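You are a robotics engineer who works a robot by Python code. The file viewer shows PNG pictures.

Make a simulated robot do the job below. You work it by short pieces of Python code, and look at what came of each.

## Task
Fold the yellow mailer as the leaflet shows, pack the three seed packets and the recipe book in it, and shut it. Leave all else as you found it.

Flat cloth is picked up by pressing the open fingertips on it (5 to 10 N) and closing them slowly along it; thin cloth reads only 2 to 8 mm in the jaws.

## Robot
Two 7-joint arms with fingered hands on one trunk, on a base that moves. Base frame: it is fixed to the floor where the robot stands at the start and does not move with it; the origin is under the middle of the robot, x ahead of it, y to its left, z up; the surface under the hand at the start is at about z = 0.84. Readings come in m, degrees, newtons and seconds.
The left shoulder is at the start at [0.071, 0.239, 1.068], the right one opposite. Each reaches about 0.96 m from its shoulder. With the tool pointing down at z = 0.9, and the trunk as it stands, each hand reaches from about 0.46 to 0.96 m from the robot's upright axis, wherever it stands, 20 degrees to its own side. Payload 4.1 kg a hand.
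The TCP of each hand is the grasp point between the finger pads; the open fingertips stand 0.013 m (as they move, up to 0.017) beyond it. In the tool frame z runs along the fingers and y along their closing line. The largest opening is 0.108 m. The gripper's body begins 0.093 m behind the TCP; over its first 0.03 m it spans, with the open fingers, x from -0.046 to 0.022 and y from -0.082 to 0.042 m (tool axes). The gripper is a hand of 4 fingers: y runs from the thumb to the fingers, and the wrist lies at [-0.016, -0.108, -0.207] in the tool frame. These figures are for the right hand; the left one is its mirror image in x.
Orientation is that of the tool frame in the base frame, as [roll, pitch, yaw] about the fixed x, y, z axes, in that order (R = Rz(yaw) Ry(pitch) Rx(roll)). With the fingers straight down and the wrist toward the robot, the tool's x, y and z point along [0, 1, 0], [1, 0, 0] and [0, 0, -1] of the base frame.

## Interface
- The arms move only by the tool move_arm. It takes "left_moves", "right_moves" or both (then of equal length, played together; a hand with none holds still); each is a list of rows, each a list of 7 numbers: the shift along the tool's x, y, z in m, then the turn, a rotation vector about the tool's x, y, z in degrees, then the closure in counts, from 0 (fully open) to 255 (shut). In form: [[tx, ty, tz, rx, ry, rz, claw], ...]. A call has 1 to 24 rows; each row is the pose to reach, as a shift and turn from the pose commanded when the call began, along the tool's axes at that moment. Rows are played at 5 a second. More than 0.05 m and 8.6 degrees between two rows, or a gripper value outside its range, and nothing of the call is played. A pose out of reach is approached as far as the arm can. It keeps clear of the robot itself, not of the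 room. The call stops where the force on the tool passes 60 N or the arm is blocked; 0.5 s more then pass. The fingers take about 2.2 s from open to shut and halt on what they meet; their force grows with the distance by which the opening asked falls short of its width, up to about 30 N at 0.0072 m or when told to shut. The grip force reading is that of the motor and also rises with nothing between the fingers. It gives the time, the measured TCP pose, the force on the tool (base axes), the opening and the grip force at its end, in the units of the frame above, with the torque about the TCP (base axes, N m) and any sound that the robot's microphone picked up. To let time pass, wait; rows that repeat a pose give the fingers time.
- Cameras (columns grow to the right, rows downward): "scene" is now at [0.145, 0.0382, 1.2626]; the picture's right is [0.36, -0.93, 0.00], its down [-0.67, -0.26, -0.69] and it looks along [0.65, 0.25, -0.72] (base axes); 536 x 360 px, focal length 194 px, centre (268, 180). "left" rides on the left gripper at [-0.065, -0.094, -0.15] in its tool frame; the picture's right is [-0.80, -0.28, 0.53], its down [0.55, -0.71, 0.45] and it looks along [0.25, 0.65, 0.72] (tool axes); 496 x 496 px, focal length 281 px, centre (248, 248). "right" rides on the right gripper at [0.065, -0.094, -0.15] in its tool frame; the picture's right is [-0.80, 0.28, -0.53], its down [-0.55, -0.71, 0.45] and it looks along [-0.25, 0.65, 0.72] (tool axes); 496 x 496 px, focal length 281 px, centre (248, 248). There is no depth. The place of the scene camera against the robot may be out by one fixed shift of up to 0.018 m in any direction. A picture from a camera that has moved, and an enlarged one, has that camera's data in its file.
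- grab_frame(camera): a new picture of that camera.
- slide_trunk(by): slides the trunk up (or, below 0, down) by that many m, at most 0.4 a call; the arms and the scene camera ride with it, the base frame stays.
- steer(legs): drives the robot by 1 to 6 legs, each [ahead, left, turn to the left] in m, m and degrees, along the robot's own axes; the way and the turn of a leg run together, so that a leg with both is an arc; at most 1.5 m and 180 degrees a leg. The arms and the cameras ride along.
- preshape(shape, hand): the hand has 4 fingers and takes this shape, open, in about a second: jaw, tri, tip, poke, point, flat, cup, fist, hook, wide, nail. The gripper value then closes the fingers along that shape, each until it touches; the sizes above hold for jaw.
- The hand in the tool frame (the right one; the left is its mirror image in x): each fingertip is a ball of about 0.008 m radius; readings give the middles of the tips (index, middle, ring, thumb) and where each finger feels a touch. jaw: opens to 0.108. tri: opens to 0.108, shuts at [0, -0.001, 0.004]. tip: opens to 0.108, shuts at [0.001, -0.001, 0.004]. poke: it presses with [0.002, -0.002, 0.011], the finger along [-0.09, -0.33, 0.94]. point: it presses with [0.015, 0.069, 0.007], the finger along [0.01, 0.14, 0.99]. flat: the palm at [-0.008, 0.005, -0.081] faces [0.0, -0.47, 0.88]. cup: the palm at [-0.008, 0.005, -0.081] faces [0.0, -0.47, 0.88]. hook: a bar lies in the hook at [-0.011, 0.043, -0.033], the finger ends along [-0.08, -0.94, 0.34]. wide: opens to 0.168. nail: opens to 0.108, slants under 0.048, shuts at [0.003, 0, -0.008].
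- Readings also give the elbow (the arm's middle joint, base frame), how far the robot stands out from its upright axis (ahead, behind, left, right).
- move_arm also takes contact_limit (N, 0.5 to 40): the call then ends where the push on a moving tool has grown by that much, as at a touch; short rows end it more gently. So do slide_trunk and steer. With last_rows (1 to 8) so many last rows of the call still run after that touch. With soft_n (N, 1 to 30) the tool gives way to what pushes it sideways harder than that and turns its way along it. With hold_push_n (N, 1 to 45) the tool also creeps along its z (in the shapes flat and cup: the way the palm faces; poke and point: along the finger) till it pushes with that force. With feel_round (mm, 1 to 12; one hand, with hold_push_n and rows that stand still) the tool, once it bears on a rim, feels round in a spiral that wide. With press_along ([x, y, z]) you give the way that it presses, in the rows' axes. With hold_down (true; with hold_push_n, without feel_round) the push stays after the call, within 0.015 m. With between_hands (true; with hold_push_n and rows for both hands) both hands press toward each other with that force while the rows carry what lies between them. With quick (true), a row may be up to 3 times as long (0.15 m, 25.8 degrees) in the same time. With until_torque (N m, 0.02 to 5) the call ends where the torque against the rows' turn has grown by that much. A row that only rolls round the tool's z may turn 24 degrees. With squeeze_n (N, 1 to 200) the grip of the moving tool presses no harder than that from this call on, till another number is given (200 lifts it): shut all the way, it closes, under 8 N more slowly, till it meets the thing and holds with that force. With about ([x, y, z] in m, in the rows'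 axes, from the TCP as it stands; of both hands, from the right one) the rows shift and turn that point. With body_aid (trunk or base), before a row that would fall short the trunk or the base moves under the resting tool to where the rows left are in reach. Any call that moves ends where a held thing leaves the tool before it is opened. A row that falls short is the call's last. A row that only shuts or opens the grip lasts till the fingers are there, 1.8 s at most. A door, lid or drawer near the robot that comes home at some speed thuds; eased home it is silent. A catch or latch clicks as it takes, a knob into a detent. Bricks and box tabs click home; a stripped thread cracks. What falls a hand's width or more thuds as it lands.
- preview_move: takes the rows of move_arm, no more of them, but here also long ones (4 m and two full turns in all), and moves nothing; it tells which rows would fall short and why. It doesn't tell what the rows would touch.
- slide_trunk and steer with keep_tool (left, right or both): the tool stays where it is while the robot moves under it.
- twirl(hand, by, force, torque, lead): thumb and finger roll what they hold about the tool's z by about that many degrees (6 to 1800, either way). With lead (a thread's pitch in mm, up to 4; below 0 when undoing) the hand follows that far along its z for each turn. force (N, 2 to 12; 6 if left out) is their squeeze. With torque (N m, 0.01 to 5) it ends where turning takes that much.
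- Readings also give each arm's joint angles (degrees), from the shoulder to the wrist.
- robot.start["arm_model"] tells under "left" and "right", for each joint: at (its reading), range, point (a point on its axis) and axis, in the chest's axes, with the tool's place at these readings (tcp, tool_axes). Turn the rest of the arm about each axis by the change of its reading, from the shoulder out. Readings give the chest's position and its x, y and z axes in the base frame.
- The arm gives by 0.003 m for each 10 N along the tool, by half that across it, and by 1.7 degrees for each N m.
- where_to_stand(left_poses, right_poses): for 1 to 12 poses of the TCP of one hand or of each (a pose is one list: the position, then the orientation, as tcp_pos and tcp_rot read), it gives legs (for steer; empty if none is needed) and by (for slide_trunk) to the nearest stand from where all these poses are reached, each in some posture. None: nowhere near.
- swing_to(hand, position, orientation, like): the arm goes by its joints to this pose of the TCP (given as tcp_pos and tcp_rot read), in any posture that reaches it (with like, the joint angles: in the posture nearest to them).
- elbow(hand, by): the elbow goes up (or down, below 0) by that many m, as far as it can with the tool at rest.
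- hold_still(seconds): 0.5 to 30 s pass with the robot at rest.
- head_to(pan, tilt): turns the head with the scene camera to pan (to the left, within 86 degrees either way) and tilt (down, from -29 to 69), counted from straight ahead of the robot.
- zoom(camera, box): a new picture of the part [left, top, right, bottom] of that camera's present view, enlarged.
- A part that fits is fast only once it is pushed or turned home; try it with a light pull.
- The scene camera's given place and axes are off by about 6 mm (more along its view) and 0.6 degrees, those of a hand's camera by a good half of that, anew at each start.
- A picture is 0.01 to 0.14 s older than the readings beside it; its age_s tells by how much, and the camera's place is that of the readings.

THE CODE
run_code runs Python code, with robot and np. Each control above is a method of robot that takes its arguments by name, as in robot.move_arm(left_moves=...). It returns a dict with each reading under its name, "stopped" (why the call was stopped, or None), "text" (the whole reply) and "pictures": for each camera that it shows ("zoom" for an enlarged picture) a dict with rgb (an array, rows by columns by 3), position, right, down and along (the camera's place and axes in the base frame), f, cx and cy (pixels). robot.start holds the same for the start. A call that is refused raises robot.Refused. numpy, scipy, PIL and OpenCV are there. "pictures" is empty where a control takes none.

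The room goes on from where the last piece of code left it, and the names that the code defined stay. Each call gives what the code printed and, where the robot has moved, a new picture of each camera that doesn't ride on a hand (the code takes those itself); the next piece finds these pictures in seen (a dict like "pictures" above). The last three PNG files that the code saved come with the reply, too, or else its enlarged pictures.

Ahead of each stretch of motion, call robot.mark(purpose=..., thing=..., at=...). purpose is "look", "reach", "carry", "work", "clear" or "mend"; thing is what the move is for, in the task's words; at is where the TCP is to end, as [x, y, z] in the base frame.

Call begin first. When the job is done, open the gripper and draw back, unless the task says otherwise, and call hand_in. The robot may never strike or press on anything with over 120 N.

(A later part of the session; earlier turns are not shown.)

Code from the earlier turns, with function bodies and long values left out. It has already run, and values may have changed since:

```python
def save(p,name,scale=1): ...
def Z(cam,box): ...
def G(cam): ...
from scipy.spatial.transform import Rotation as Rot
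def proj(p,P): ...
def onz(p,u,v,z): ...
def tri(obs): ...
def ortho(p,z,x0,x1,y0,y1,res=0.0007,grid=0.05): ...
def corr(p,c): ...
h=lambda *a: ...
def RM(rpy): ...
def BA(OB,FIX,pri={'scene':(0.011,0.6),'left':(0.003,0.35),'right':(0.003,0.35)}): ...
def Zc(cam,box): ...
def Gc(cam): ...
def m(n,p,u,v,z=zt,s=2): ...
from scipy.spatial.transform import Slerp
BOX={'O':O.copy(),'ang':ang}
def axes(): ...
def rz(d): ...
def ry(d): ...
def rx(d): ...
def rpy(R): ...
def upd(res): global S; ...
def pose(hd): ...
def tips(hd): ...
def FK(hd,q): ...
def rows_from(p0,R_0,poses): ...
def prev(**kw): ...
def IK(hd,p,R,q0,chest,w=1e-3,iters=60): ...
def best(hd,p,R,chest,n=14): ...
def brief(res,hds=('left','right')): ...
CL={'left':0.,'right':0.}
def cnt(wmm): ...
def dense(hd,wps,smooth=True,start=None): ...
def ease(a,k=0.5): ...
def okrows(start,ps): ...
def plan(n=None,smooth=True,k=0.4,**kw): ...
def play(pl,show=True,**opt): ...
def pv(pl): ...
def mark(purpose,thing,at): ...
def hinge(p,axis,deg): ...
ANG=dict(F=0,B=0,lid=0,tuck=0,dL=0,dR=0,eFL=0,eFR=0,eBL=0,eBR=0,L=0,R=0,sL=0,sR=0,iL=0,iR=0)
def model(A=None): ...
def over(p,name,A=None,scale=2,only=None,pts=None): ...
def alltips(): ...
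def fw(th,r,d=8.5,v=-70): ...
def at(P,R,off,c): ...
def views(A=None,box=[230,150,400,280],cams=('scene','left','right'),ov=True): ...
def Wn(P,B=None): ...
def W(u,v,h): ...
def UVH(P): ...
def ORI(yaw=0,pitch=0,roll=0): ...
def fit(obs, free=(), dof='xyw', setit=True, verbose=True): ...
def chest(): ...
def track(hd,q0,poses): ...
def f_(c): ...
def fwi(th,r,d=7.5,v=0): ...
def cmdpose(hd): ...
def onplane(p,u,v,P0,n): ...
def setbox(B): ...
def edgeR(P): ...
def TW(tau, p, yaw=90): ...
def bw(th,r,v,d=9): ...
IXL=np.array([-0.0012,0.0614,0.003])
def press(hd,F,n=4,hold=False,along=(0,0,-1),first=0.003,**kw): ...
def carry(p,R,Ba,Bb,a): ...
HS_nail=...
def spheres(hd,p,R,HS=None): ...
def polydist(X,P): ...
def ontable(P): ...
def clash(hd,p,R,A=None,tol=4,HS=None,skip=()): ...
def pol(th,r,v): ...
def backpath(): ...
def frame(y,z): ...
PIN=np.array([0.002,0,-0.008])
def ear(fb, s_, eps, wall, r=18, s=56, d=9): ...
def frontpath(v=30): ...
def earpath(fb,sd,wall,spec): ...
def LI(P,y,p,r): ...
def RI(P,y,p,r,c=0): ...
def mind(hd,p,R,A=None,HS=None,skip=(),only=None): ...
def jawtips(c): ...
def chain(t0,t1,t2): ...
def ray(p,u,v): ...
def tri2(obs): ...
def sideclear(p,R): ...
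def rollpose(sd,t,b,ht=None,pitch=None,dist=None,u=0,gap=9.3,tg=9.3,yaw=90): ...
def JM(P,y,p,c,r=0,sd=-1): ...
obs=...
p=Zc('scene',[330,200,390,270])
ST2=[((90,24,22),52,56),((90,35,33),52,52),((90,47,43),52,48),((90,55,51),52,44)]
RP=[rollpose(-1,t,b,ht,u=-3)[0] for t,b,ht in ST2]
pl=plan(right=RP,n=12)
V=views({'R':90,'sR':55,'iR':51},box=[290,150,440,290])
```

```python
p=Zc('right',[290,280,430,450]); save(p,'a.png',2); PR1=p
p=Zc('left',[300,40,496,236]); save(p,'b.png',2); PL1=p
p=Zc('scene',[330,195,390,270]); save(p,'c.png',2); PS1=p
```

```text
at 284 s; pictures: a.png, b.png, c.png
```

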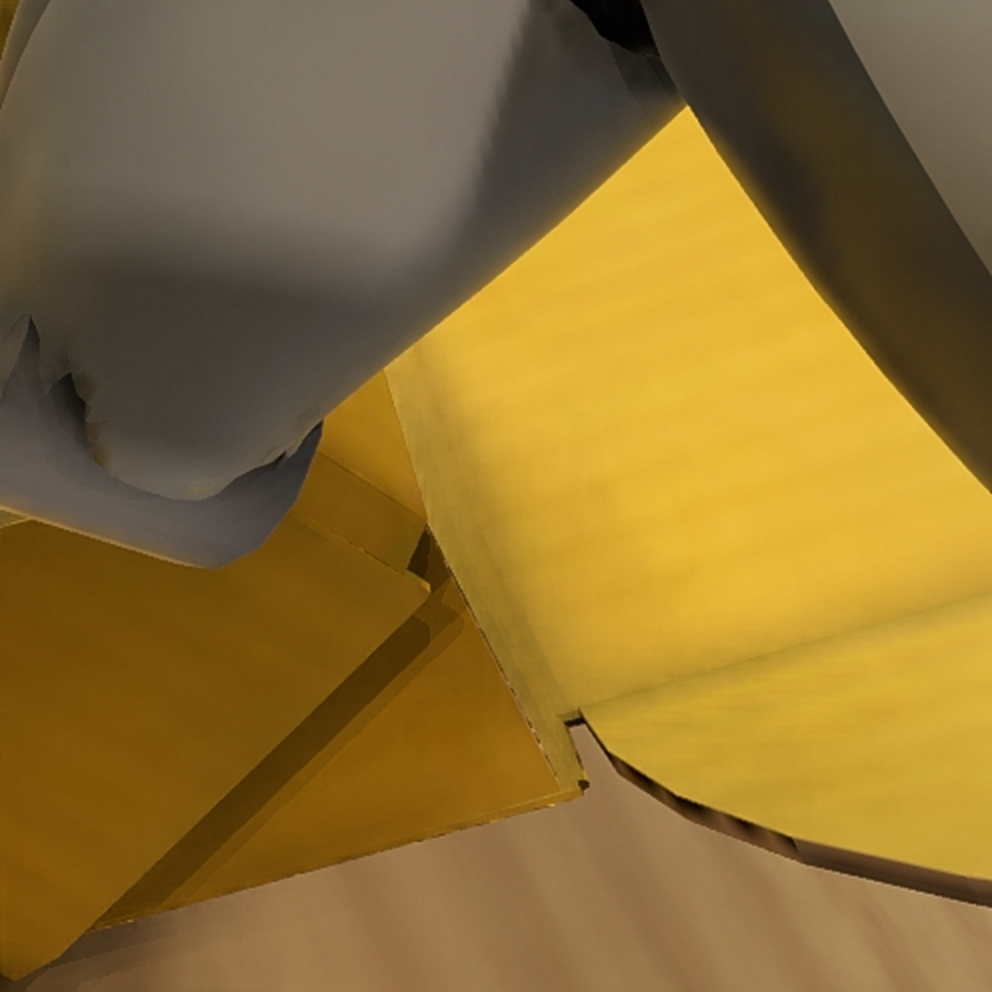

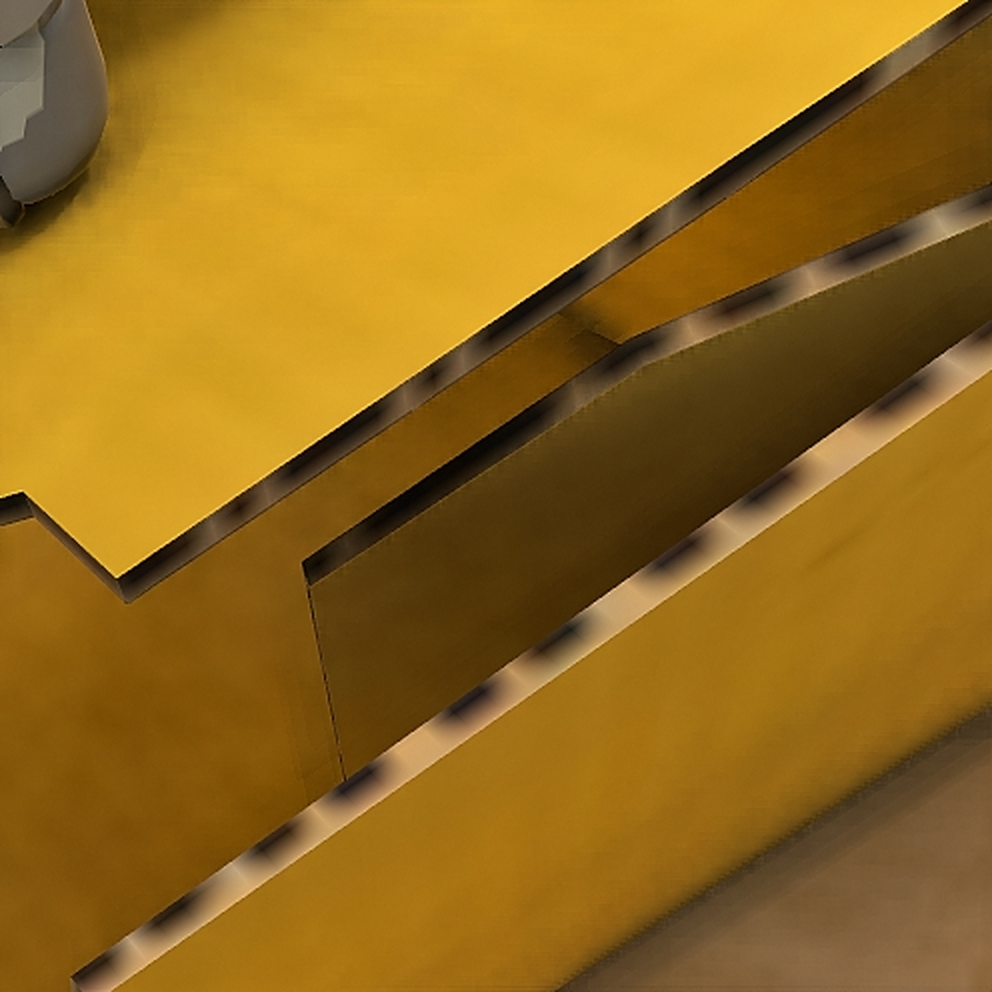

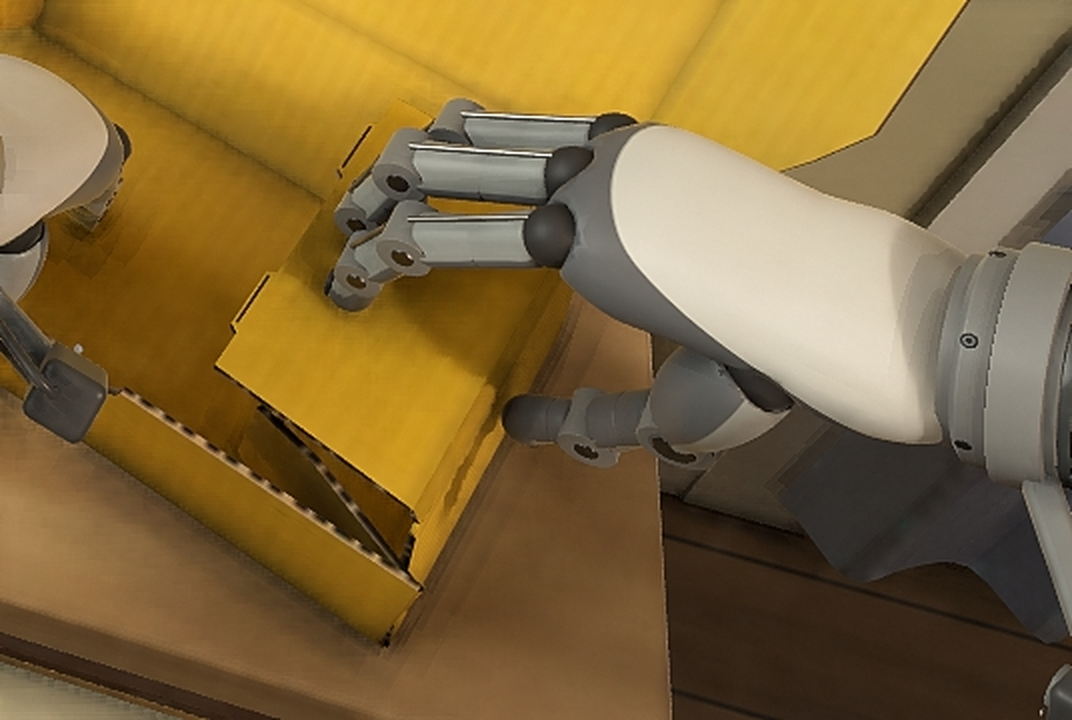

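```python
ANG.update(R=97,sR=42,iR=40,eFR=150)
obs=[(PL1,308,575,'eFR',3),(PL1,635,355,'eFR',4),(PL1,122,590,'iR',1),(PS1,216,366,'iR',1),(PS1,401,100,'iR',10),(PS1,414,511,'sR',1),(PS1,413,538,'R',1),(PS1,422,586,'F',1),(PS1,258,406,'eFR',3),(PS1,385,647,'base',0),
(V['scene'],672,127,'lid',1),(V['scene'],741,229,'dR',5),(V['scene'],84,160,'iL',10),(V['left'],537,535,'F',4),(V['left'],632,470,'F',2),(V['left'],102,916,'iL',1)]
fit(obs,free=('F','B','R','sR','iR','eFR'),dof='xyw')
for n,i in (('B',1),('R',2),('sR',2)): print(n,np.round(proj(PR1,Wn(model()[n][i]))*2))
for e in (90,100,110,120,130,140,150):
    M=model({'eBR':e})['eBR']; a,b=proj(PR1,Wn(M[5]))*2,proj(PR1,Wn(M[4]))*2; print(e,np.round(a),np.round(b),round(np.degrees(np.arctan2(*(a-b)[::-1])),1),np.round(M[4]),np.round(M[3]))
print('seen',np.degrees(np.arctan2(785-545,557-440)))
print(np.round(model()['iR'][[0,1,10,11]]))
```

```text
O [ 0.5754 -0.0389  0.8415] rpy [  0.       0.     -19.7539] {'F': np.float64(79.0), 'B': np.float64(66.6), 'R': np.float64(95.0), 'sR': np.float64(79.2), 'iR': np.float64(2.6), 'eFR': np.float64(156.5)} res [ 2. 12. 20. 13. 10. 19.  7. 21. 12. 24.  2.  6.  3.  6.  8.  8.]
B [547. 741.]
R [425. 561.]
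sR [387. 493.]
90 [531. 745.] [368. 513.] 54.8 [  62. -117.   81.] [  34. -117.   79.]
100 [531. 745.] [353. 460.] 58.0 [  63. -109.   81.] [  35. -104.   79.]
110 [531. 745.] [344. 419.] 60.1 [  65. -101.   80.] [ 38. -92.  77.]
120 [531. 745.] [340. 391.] 61.6 [ 68. -94.  78.] [ 43. -81.  75.]
130 [531. 745.] [342. 376.] 62.8 [ 72. -87.  77.] [ 49. -71.  72.]
140 [531. 745.] [347. 372.] 63.8 [ 78. -81.  74.] [ 57. -62.  69.]
150 [531. 745.] [357. 378.] 64.6 [ 84. -77.  72.] [ 67. -55.  65.]
seen 64.01076641616699
[[ -74. -104.   76.]
 [ -72.  -34.   80.]
 [  72.  -34.   80.]
 [  74. -104.   76.]]
at 284 s; pictures: none, as the robot has not moved
```

```python
ANG.update(sR=42,iR=42,eBR=138)
w=rollpose(-1,(86,47,47),52,50,u=-3); print(w[1:], np.round(UVH(w[0][0])), np.round(UVH(cmdpose('right')[0])))
# the pose last commanded is known, so the rows are taken from it
pc,Rc,_=pl['right'][-1]; print(np.round(UVH(pc)))
BOXold=dict(BOX)
steps=[(pc+(w[0][0]-pc)*a,Slerp([0,1],Rot.from_matrix([Rc,w[0][1]]))(a).as_matrix(),CL['right']+(w[0][2]-CL['right'])*a) for a in (0.3,0.6,0.85,1)]
mark('mend','right inner wall resting on the ears',w[0][0])
res=upd(robot.move_arm(right_moves=rows_from(pc,Rc,steps))); CL['right']=w[0][2]; brief(res,('right',))
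V=views({'R':86,'sR':47,'iR':47,'eFR':90},box=[290,150,440,290])
```

```text
(array([-51.,  89.]), 31, 76) [ -13. -101.   73.] [-12. -95.  68.]
[-12. -98.  63.]
t 285.5 stopped: None
right uvh [-12.3 -97.9  77. ] rpy [148.1, 0.2, 160.3] F [0.7, 3.0, 10.1] T [0.24, -0.18, 0.03] w 0.0554 g 0.1 q [32, 62, -66, 103, -24, 18, 74]
   tips [[-21.3, -65.2, 93.5], [-2.1, -72.1, 89.3], [15.4, -65.2, 96.9], [-8.1, -128.5, 54.1]]
  > left_still pressing with: 16
  > left_touch: [[0.0005, 0.063, 0.0075], -, -, [-0.0006, -0.0362, -0.0619]]
  > right_touch: [-, [-0.0099, 0.0275, 0.0117], -, -]
  > right joints allow a turn about the tool's z of: [170.0, -270.0]
  > stops so far: 1
at 287 s; pictures: scene, a.png, b.png, c.png
```

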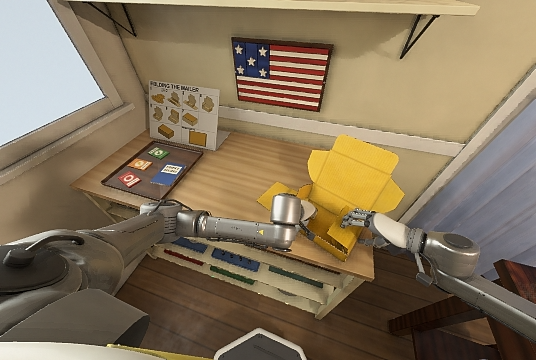

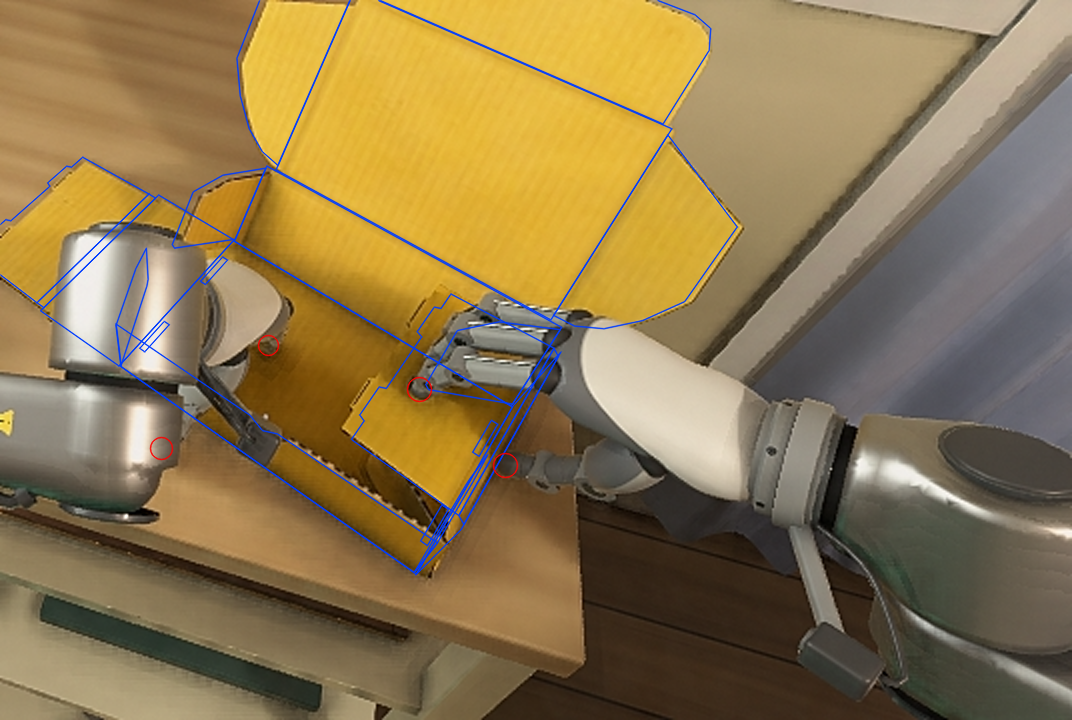

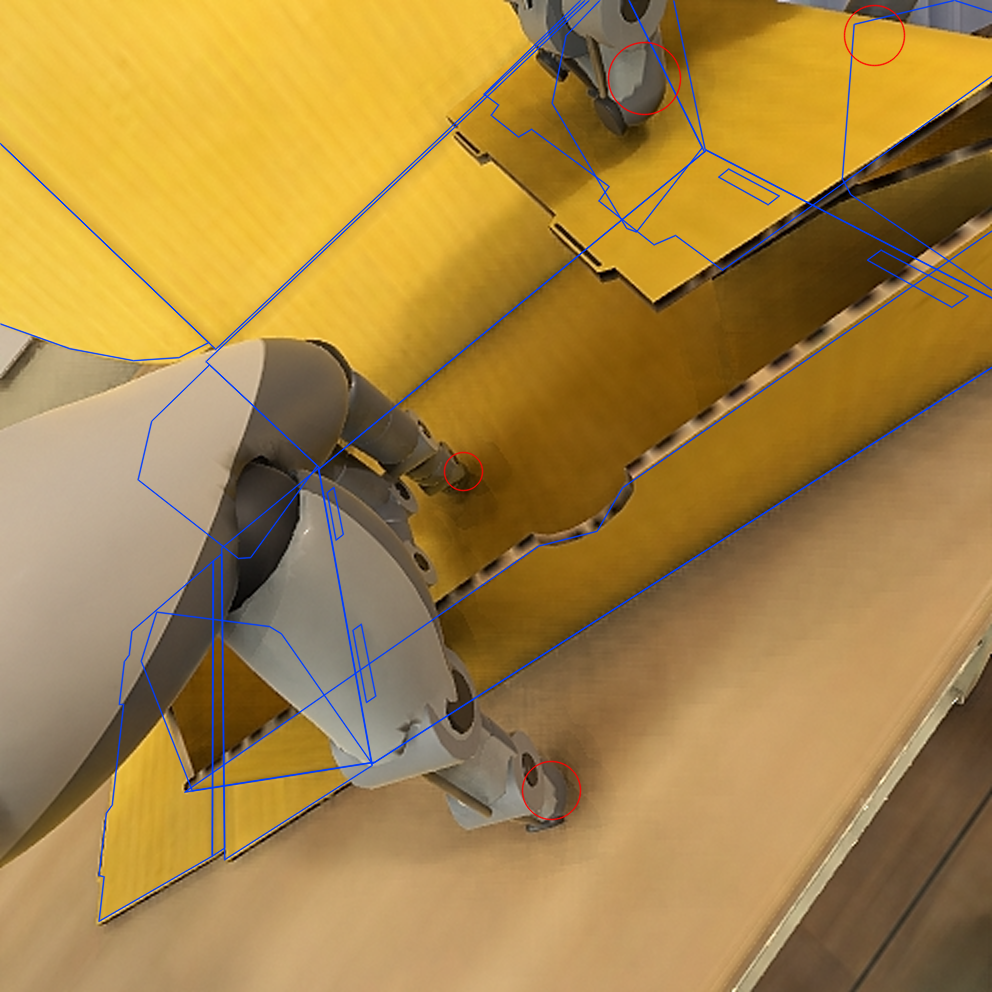

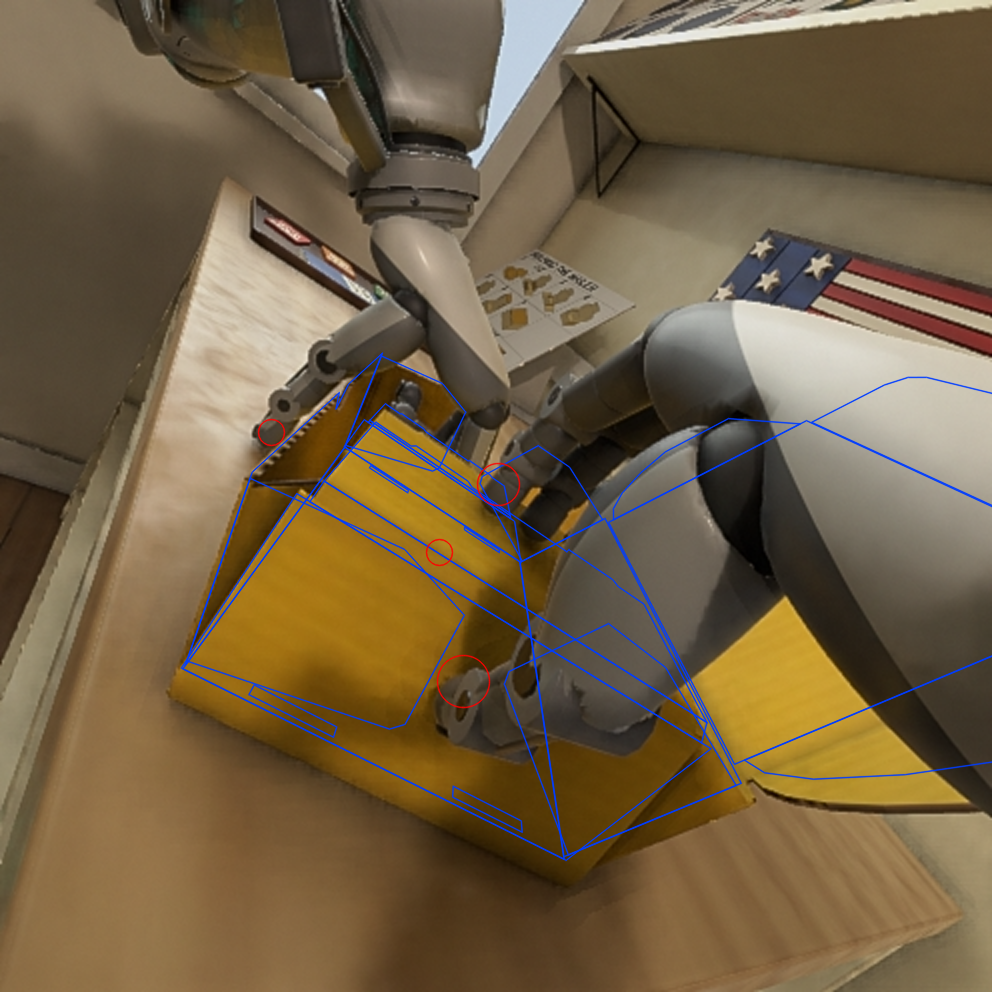

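```python
CMD={'right':(w[0][0].copy(),w[0][1].copy())}
def nudge(hd,steps,**opt):
    # steps: (du,dv,dh[,closure]) in box mm from the pose last commanded
    pc,Rc=CMD[hd]; ps=[(pc+BOX['R']@np.array(s[:3])/1000,Rc,(s[3] if len(s)>3 else CL[hd])) for s in steps]
    res=upd(robot.move_arm(**{hd+'_moves':rows_from(pc,Rc,ps)},**opt)); CMD[hd]=ps[-1][:2]; CL[hd]=ps[-1][2]; brief(res,(hd,)); return res
mark('mend','right inner wall resting on the ears',CMD['right'][0]+BOX['R']@np.array([0,-0.012,0.005]))
res=nudge('right',[(0,0,3),(0,-2,5),(0,-6,5.3),(0,-10,5.3),(0,-12,5.3)])
V=views({'R':86,'sR':47,'iR':47,'eFR':90},box=[290,150,440,290])
```

```text
t 288.7 stopped: None
right uvh [ -12.8 -112.3   80.2] rpy [148.6, 0.0, 160.4] F [0.0, 1.0, 3.7] T [0.1, -0.1, 0.01] w 0.0609 g 0.0 q [31, 64, -66, 104, -24, 19, 74]
   tips [[-21.8, -79.5, 96.4], [-2.9, -75.7, 96.6], [14.9, -79.4, 99.7], [-8.6, -143.1, 57.5]]
  > left_still pressing with: 16
  > left_touch: [[-0.0002, 0.0634, 0.0069], -, -, [-0.0007, -0.0343, -0.0626]]
  > right_touch: [-, [-0.0101, 0.0387, 0.0129], -, -]
  > right joints allow a turn about the tool's z of: [170.0, -270.0]
  > stops so far: 1
at 290 s; pictures: scene, a.png, b.png, c.png
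```

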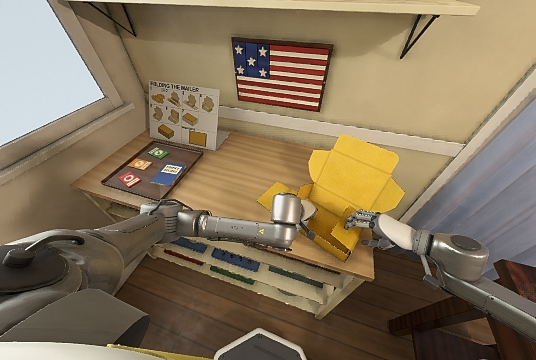

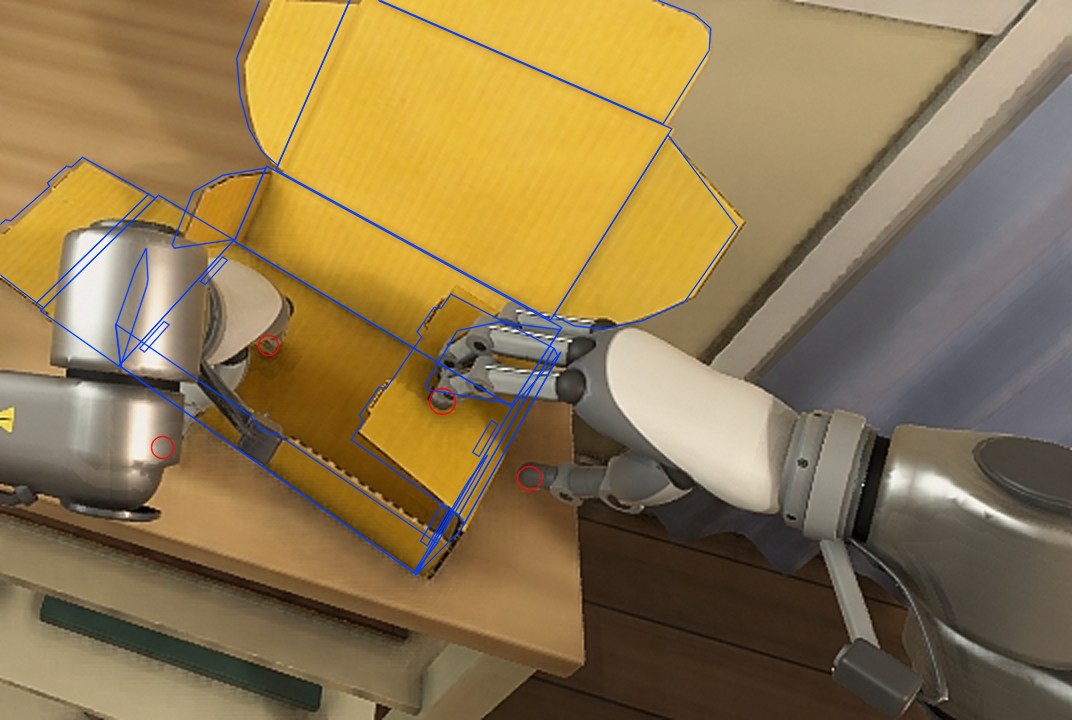

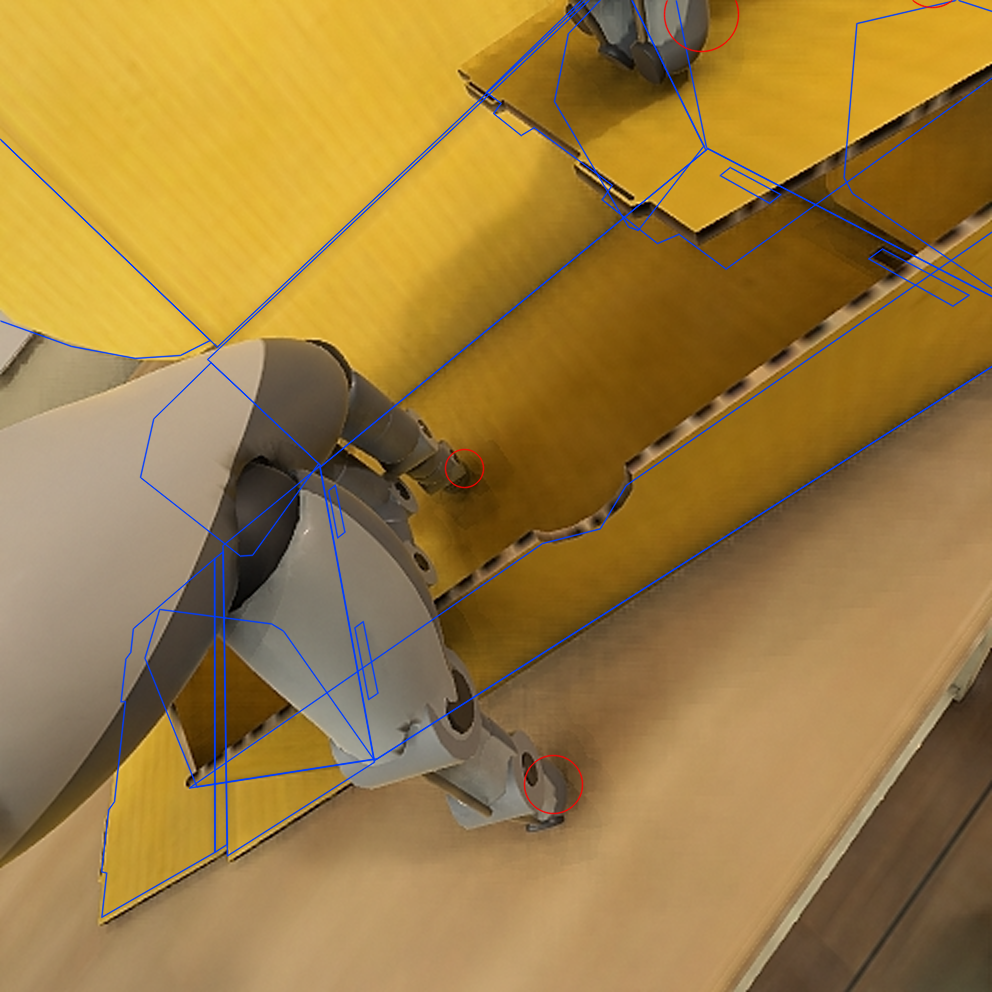

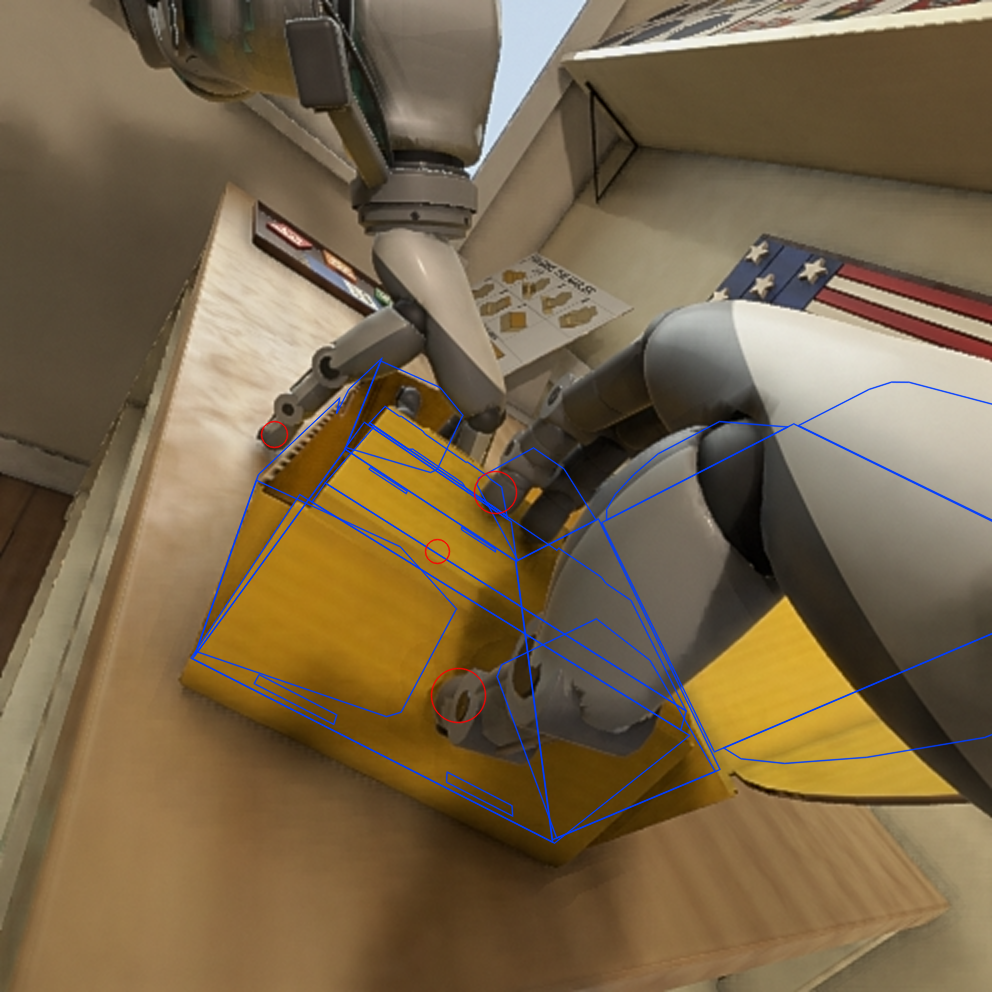

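```python
ANG.update(R=86,sR=43,iR=42,eFR=92,B=64,eBR=110)
p=Zc('right',[290,280,430,450]); over(p,'a.png'); PR1=p
p=Zc('left',[220,0,496,276]); save(p,'b.png',2); PL1=p
p=Zc('scene',[295,185,385,270]); save(p,'c.png',2); PS1=p
```

```text
at 294 s; pictures: a.png, b.png, c.png
```

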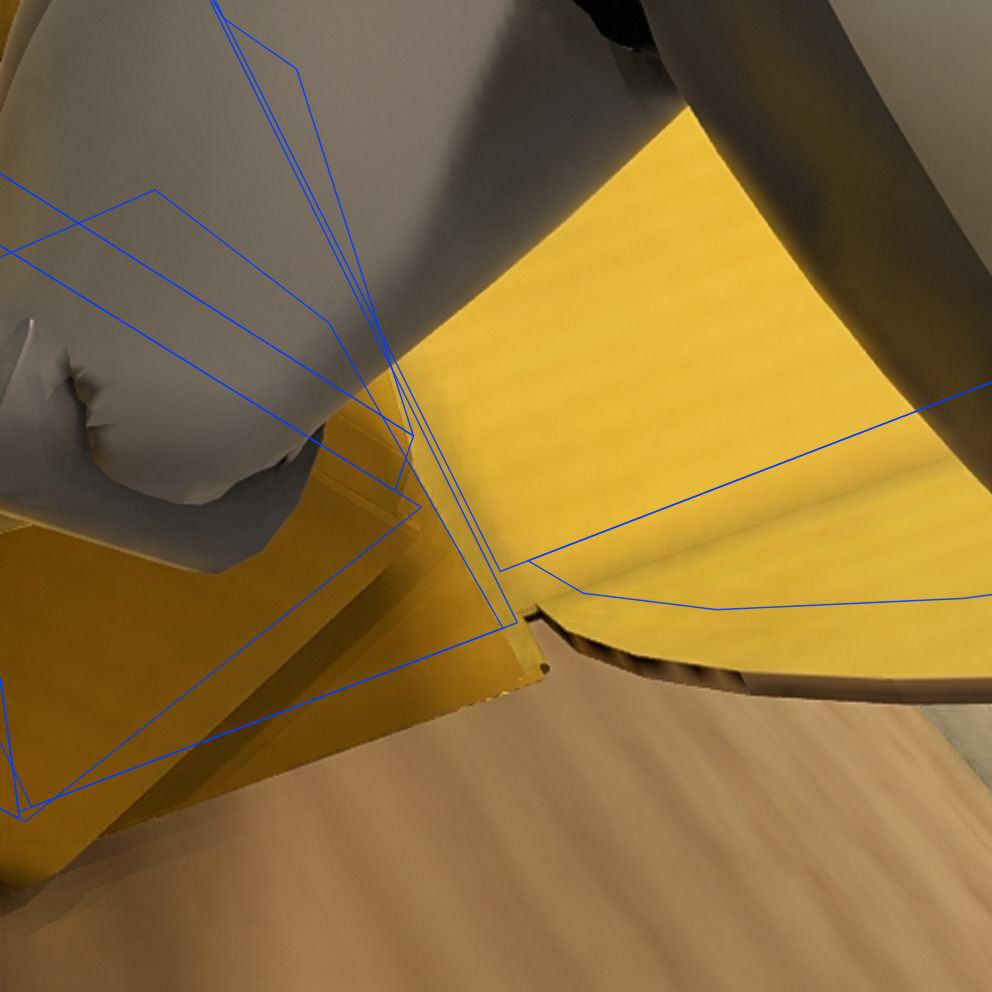

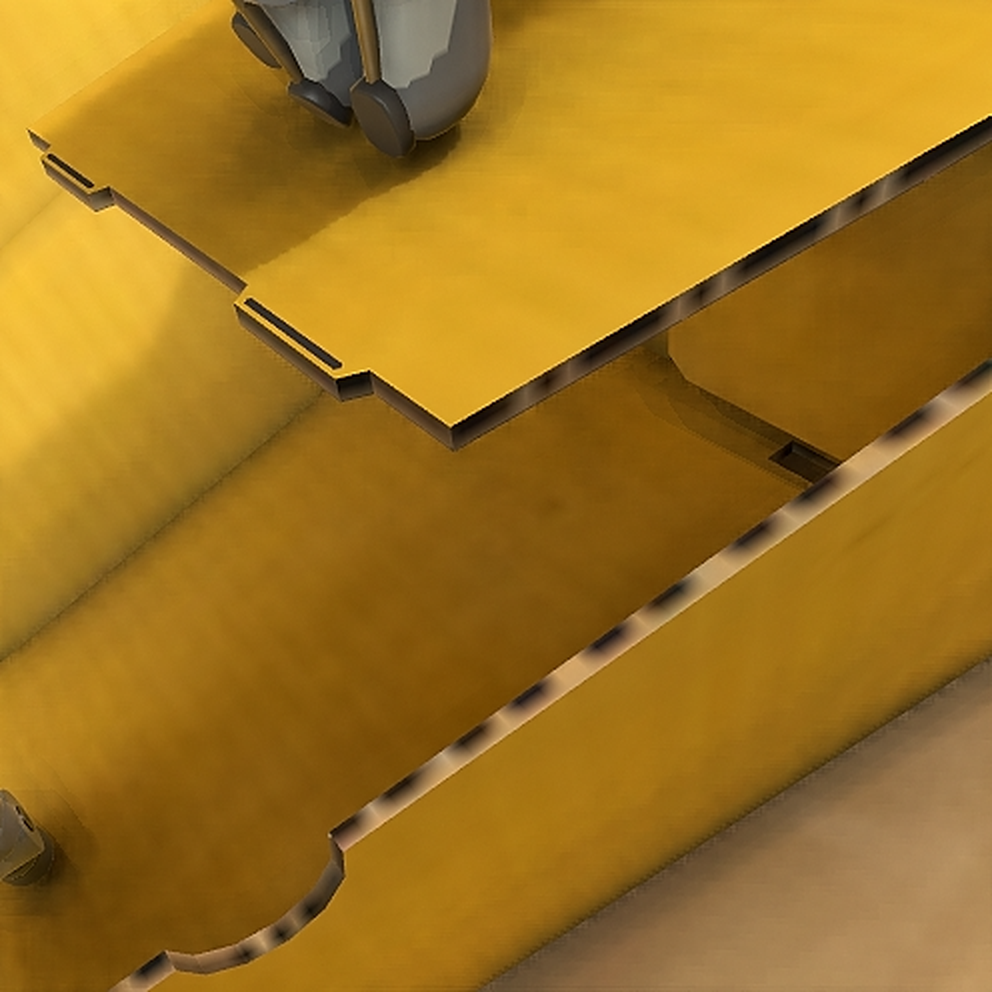

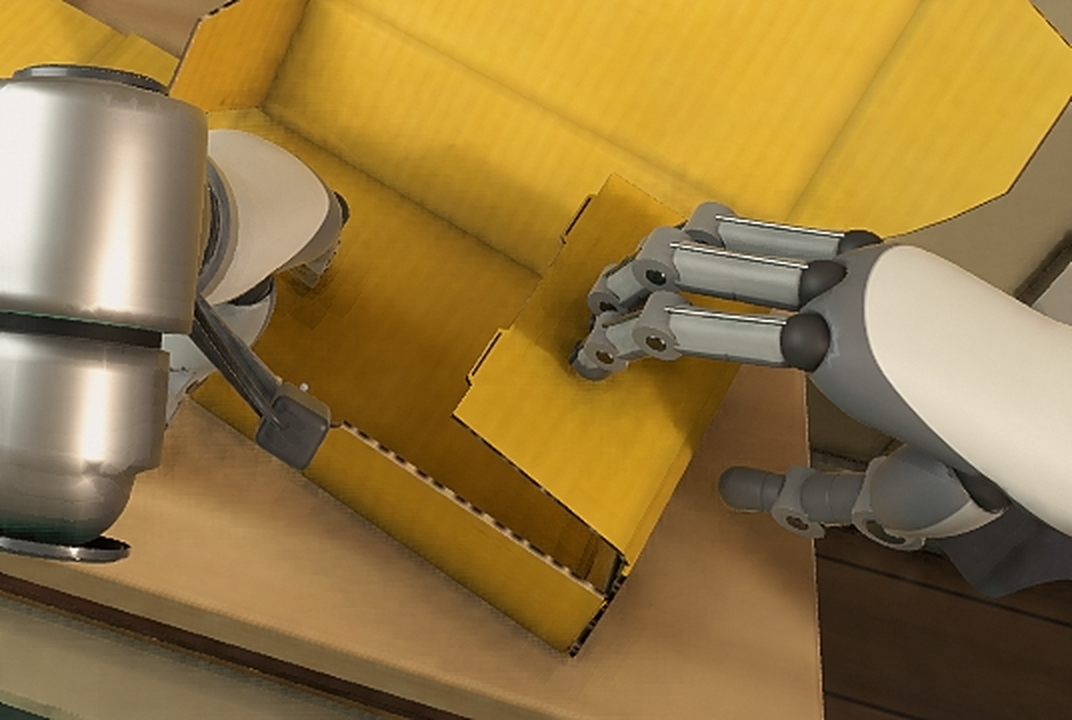

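```python
obs=[(PS1,603,601,'F',1),(PS1,453,416,'iR',1),(PS1,611,176,'iR',10),(PS1,626,560,'sR',1),(PS1,262,104,'base',2),(PS1,128,33,'L',2),(PS1,1006,193,'dR',4),(PS1,343,423,'F',2),(PS1,574,650,'base',0),
(PL1,168,958,'F',4),(PL1,335,838,'F',2),(PL1,770,459,'slotR0',1),(PL1,453,437,'iR',1),(PL1,33,138,'iR',10),(PL1,688,380,'eFR',1),
(V['scene'],84,161,'iL',10),(V['scene'],673,126,'lid',1),(V['scene'],272,171,'eBL',5),(V['scene'],199,189,'eBL',3),(V['left'],102,922,'iL',1)]
ANG['sR']=43
fit(obs,free=('F','B','R','iR','eFR','eBL'),dof='xyw')
over(PS1,'a.png',pts=alltips()); over(PL1,'b.png',pts=alltips())
for hd in ('left','right'): print(np.round(UVH(pose(hd)[0])),np.round(UVH(tips(hd))).tolist())
print(np.round(model()['eBL']))
```

```text
O [ 0.5761 -0.041   0.8415] rpy [  0.       0.     -19.4099] {'F': np.float64(80.1), 'B': np.float64(64.6), 'R': np.float64(90.3), 'iR': np.float64(40.2), 'eFR': np.float64(98.4), 'eBL': np.float64(70.8)} res [11. 13.  9. 23. 11.  7.  7. 15. 17. 24.  3.  6.  3.  7.  3.  3.  2.  5.  1.  7.]
[-60.  46.   9.] [[3.0, 43.0, 6.0], [-63.0, 56.0, 60.0], [-67.0, 74.0, 70.0], [-117.0, 56.0, 8.0]]
[ -15. -110.   80.] [[-24.0, -78.0, 96.0], [-5.0, -74.0, 97.0], [13.0, -78.0, 100.0], [-11.0, -141.0, 58.0]]
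[[ 79. 117.   2.]
 [ 21. 139.  29.]
 [ 19. 141.  35.]
 [ 40. 141.  79.]
 [ 67. 132.  80.]
 [108. 117.  64.]]
at 294 s; pictures: a.png, b.png
```

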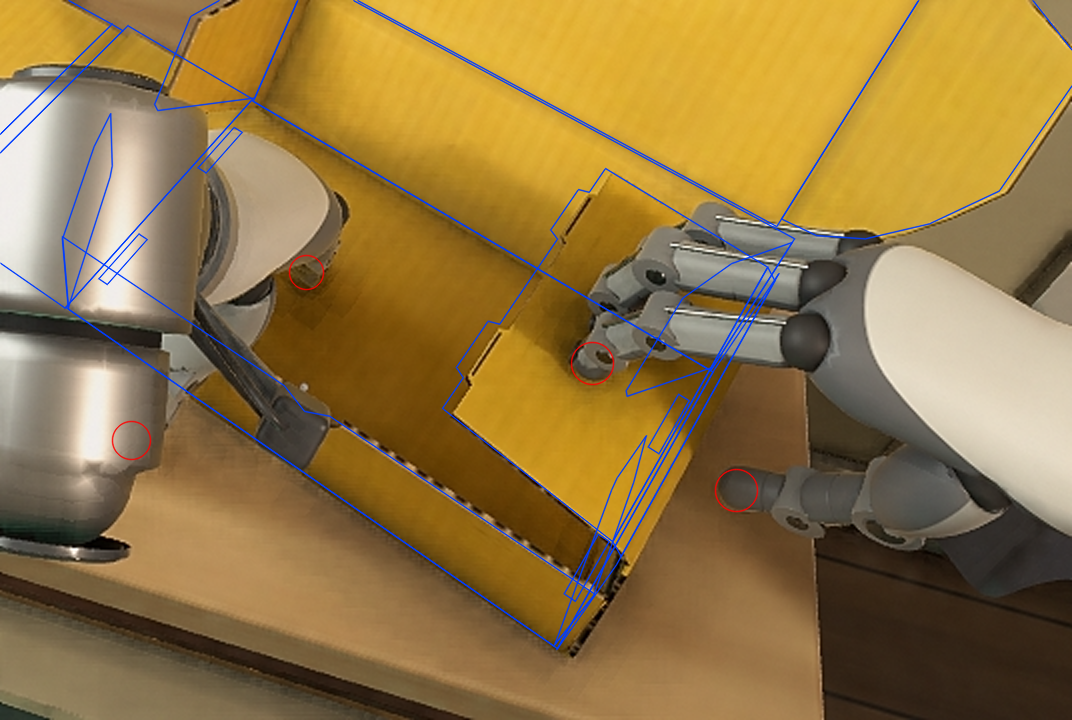

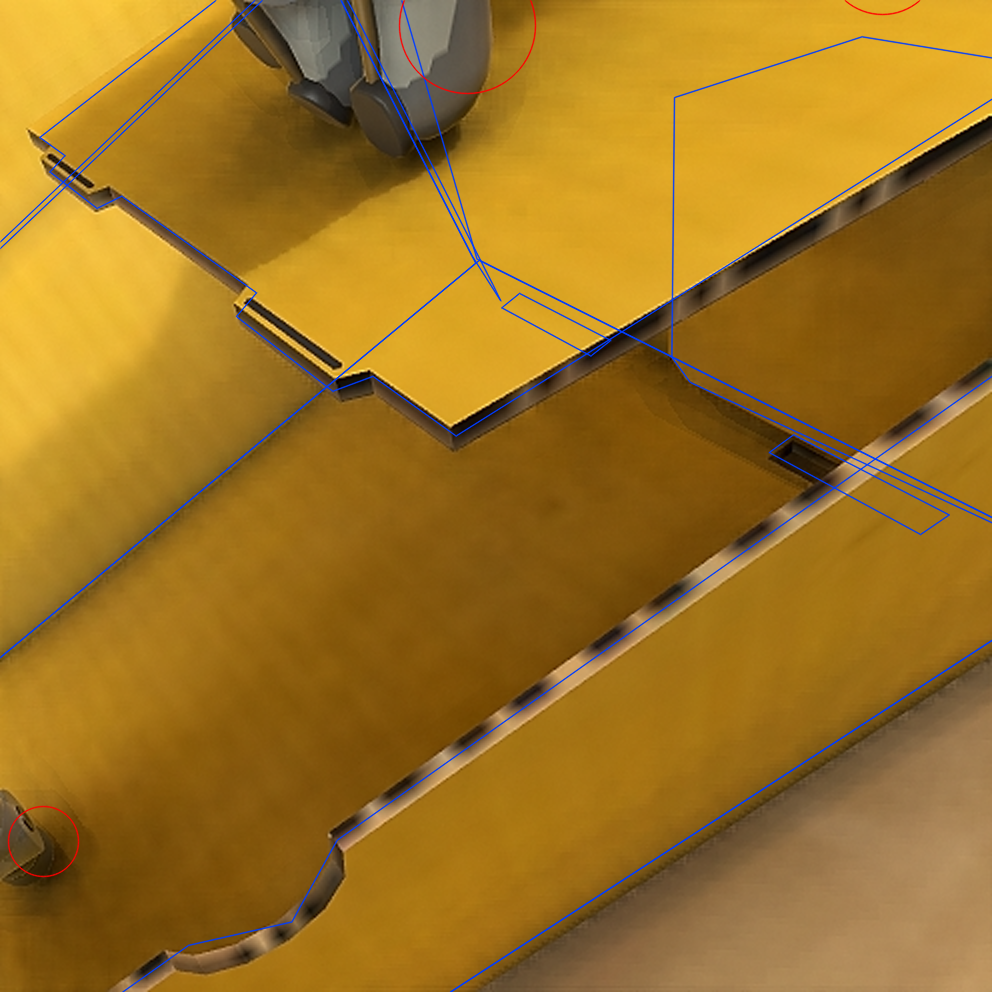

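```python
obs2=[o for o in obs if o[0] is PS1 or o[0] is V['scene']]
fit(obs2,free=('F','B','R','iR','eBL'),dof='xyw')
over(PS1,'a.png',pts=alltips())
for hd in ('left','right'): print(np.round(UVH(pose(hd)[0])),np.round(UVH(tips(hd))).tolist())
PINL=PIN*[-1,1,1]
def earpt(fb,sd,eps,w,r,s): return ear(fb,sd,eps,w,r=r,s=s,d=0)
B0=ANG['B']
g=earpt(1,1,80,B0,40,60); print('grip',np.round(UVH(g)))
def LP(P,y,p,r,c): return at(P,ORI(y,p,r),PINL,c)
p0,R0_=pose('left'); i0=UVH(p0+R0_@IXL); print(i0)
wl=[LI(W(i0[0]-6,i0[1],18),-5,-4,0),LI(W(-22,i0[1],26),-5,-5,0),LI(W(-24,i0[1]+2,80),-8,-5,0)]
wl+=[LP(W(-55,80,125),-32,-2,0,20),LP(W(10,122,124),-68,0,0,90),LP(g+[0,0,0.035],-88,0,0,cnt(36)),LP(g,-90,0,0,cnt(30))]
pl=plan(left=wl,n=22); pv(pl)
for i,(q,Q,c) in enumerate(pl['left']): print(i,np.round(UVH(q)),round(c),clash('left',q,Q,{'F':72 if i>1 else 80},HS=HS_nail))
pull=[LP(earpt(1,1,e,w,40,60),-90,0,r,255) for e,w,r in ((84,72,5),(88,80,10),(90,87,14))]
for (q,Q,c),w in zip(pull,(72,80,87)): print(np.round(UVH(q)),clash('left',q,Q,{'B':w,'eBL':90},HS=[h for h in HS_nail if h[0][:2] not in('th','ix')]))
```

```text
O [ 0.5748 -0.0443  0.8415] rpy [  0.      0.    -18.872] {'F': np.float64(79.9), 'B': np.float64(64.7), 'R': np.float64(89.8), 'iR': np.float64(42.3), 'eBL': np.float64(68.0)} res [ 4.  2.  1. 12.  7.  3.  1.  4.  6.  0.  6.  2.  2.]
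[-59.  51.   9.] [[4.0, 47.0, 6.0], [-62.0, 60.0, 60.0], [-66.0, 78.0, 70.0], [-116.0, 61.0, 8.0]]
[ -16. -107.   80.] [[-24.0, -74.0, 96.0], [-5.0, -70.0, 97.0], [12.0, -74.0, 100.0], [-12.0, -138.0, 58.0]]
grip [ 42. 127.  60.]
[ 1.6905 45.9861  5.331 ]
rows 22
every row is in reach
left fingertips at the last pose, as now bent (base frame): [[0.634, 0.001, 0.88], [0.668, 0.061, 0.933], [0.686, 0.059, 0.941], [0.681, 0.113, 0.88]]
0 [-64.  52.  23.] 0 []
1 [-81.  52.  33.] 0 []
2 [-83.  55.  52.] 0 []
3 [-84.  57.  80.] 0 []
4 [-84.  59.  93.] 2 []
5 [-80.  63. 102.] 6 []
6 [-73.  69. 110.] 10 []
7 [-64.  75. 115.] 15 []
8 [-55.  81. 117.] 19 []
9 [-46.  87. 117.] 30 []
10 [-36.  95. 117.] 41 []
11 [-25. 102. 117.] 52 []
12 [-14. 110. 117.] 63 []
13 [ -3. 116. 116.] 74 []
14 [  7. 121. 116.] 84 []
15 [ 16. 124. 115.] 99 []
16 [ 26. 126. 112.] 118 []
17 [ 35. 127. 105.] 137 []
18 [ 41. 127.  97.] 154 []
19 [ 44. 127.  88.] 169 []
20 [ 44. 127.  73.] 177 []
21 [ 44. 127.  52.] 184 []
[ 36. 123.  48.] ['mdDIP/eBL -1']
[ 29. 119.  41.] ['mdDIP/eBL 1']
[ 24. 116.  35.] ['mdDIP/eBL 3']
at 296 s; pictures: scene, a.png
```

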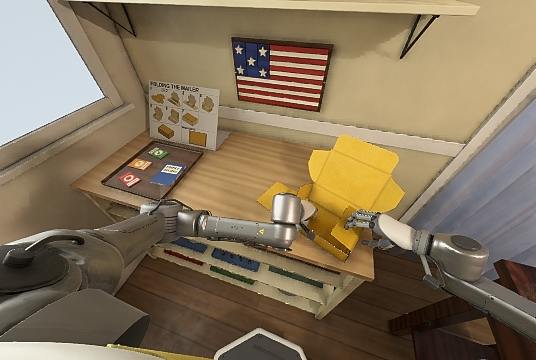

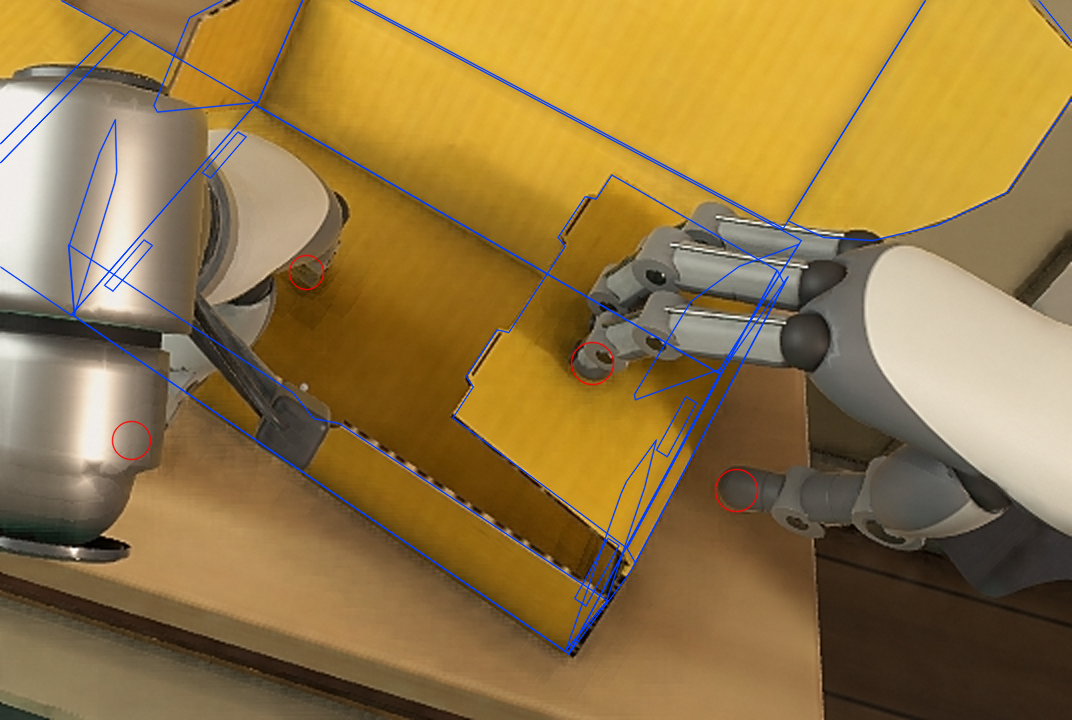

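```python
p0,R0_=pose('left')
rows=[[*map(float,R0_.T@(BOX['R']@np.array(d)/1000)),0,0,0,0] for d in ((0,0,10),(-6,0,20),(-16,0,26),(-24,0,34))]
mark('clear','front wall of the mailer',p0+BOX['R']@np.array([-24,0,25])/1000)
res=upd(robot.move_arm(left_moves=rows)); brief(res)
ga=earpt(1,1,69,B0,40,60)
wl=[LI(W(-24,i0[1]+2,80),-8,-5,0),LP(W(-55,80,125),-32,-2,0,20),LP(W(10,128,124),-68,0,0,90),LP(ga+[0,0,0.036],-88,0,0,cnt(38)),LP(ga,-90,0,0,cnt(34))]
pl=plan(left=wl,n=18)
mark('reach','back left ear, to pull the back wall upright',pl['left'][-1][0])
res=play(pl); CMD['left']=pl['left'][-1][:2]
V=views({'F':75},box=[270,150,420,290])
```

```text
t 297.1 stopped: None
left uvh [-84.7  49.8  36.6] rpy [-176.8, 0.2, 67.6] F [0.0, 0.2, -0.5] T [0.03, -0.02, 0.0] w 0.1053 g 0.0 q [36, 33, -66, 122, 16, -82, 61]
   tips [[-24.3, 46.0, 30.0], [-85.5, 59.6, 87.5], [-88.7, 77.3, 96.9], [-145.5, 60.6, 37.7]]
right uvh [ -15.1 -108.6   78.8] rpy [148.5, -0.1, 160.3] F [-0.5, 1.0, 1.9] T [0.09, -0.03, 0.0] w 0.0601 g 0.0 q [31, 64, -66, 104, -24, 19, 74]
   tips [[-23.5, -75.6, 95.1], [-4.6, -74.2, 95.1], [13.2, -76.1, 98.3], [-11.5, -139.4, 56.1]]
  > right_touch: [-, [-0.0101, 0.0368, 0.013], -, -]
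  > left joints allow a turn about the tool's z of: [250.0, -50.0]
  > stops so far: 1
t 301.2 stopped: None
left uvh [ 45.5 139.6  53.1] rpy [179.8, 0.0, -18.9] F [-0.4, 0.6, 6.2] T [-0.07, -0.07, 0.01] w 0.0362 g 0.0 q [61, 32, -59, 73, 102, -72, -68]
   tips [[44.2, 115.0, 61.2], [54.6, 144.9, 107.2], [72.5, 148.8, 113.1], [46.7, 167.1, 62.1]]
  > left_touch: [-, [0.0105, 0.0059, -0.0273], -, -]
  > right_touch: [-, [-0.0097, 0.0372, 0.0124], -, -]
  > left joints allow a turn about the tool's z of: [60.0, -170.0]
  > stops so far: 1
at 301 s; pictures: scene, a.png, b.png, c.png
```

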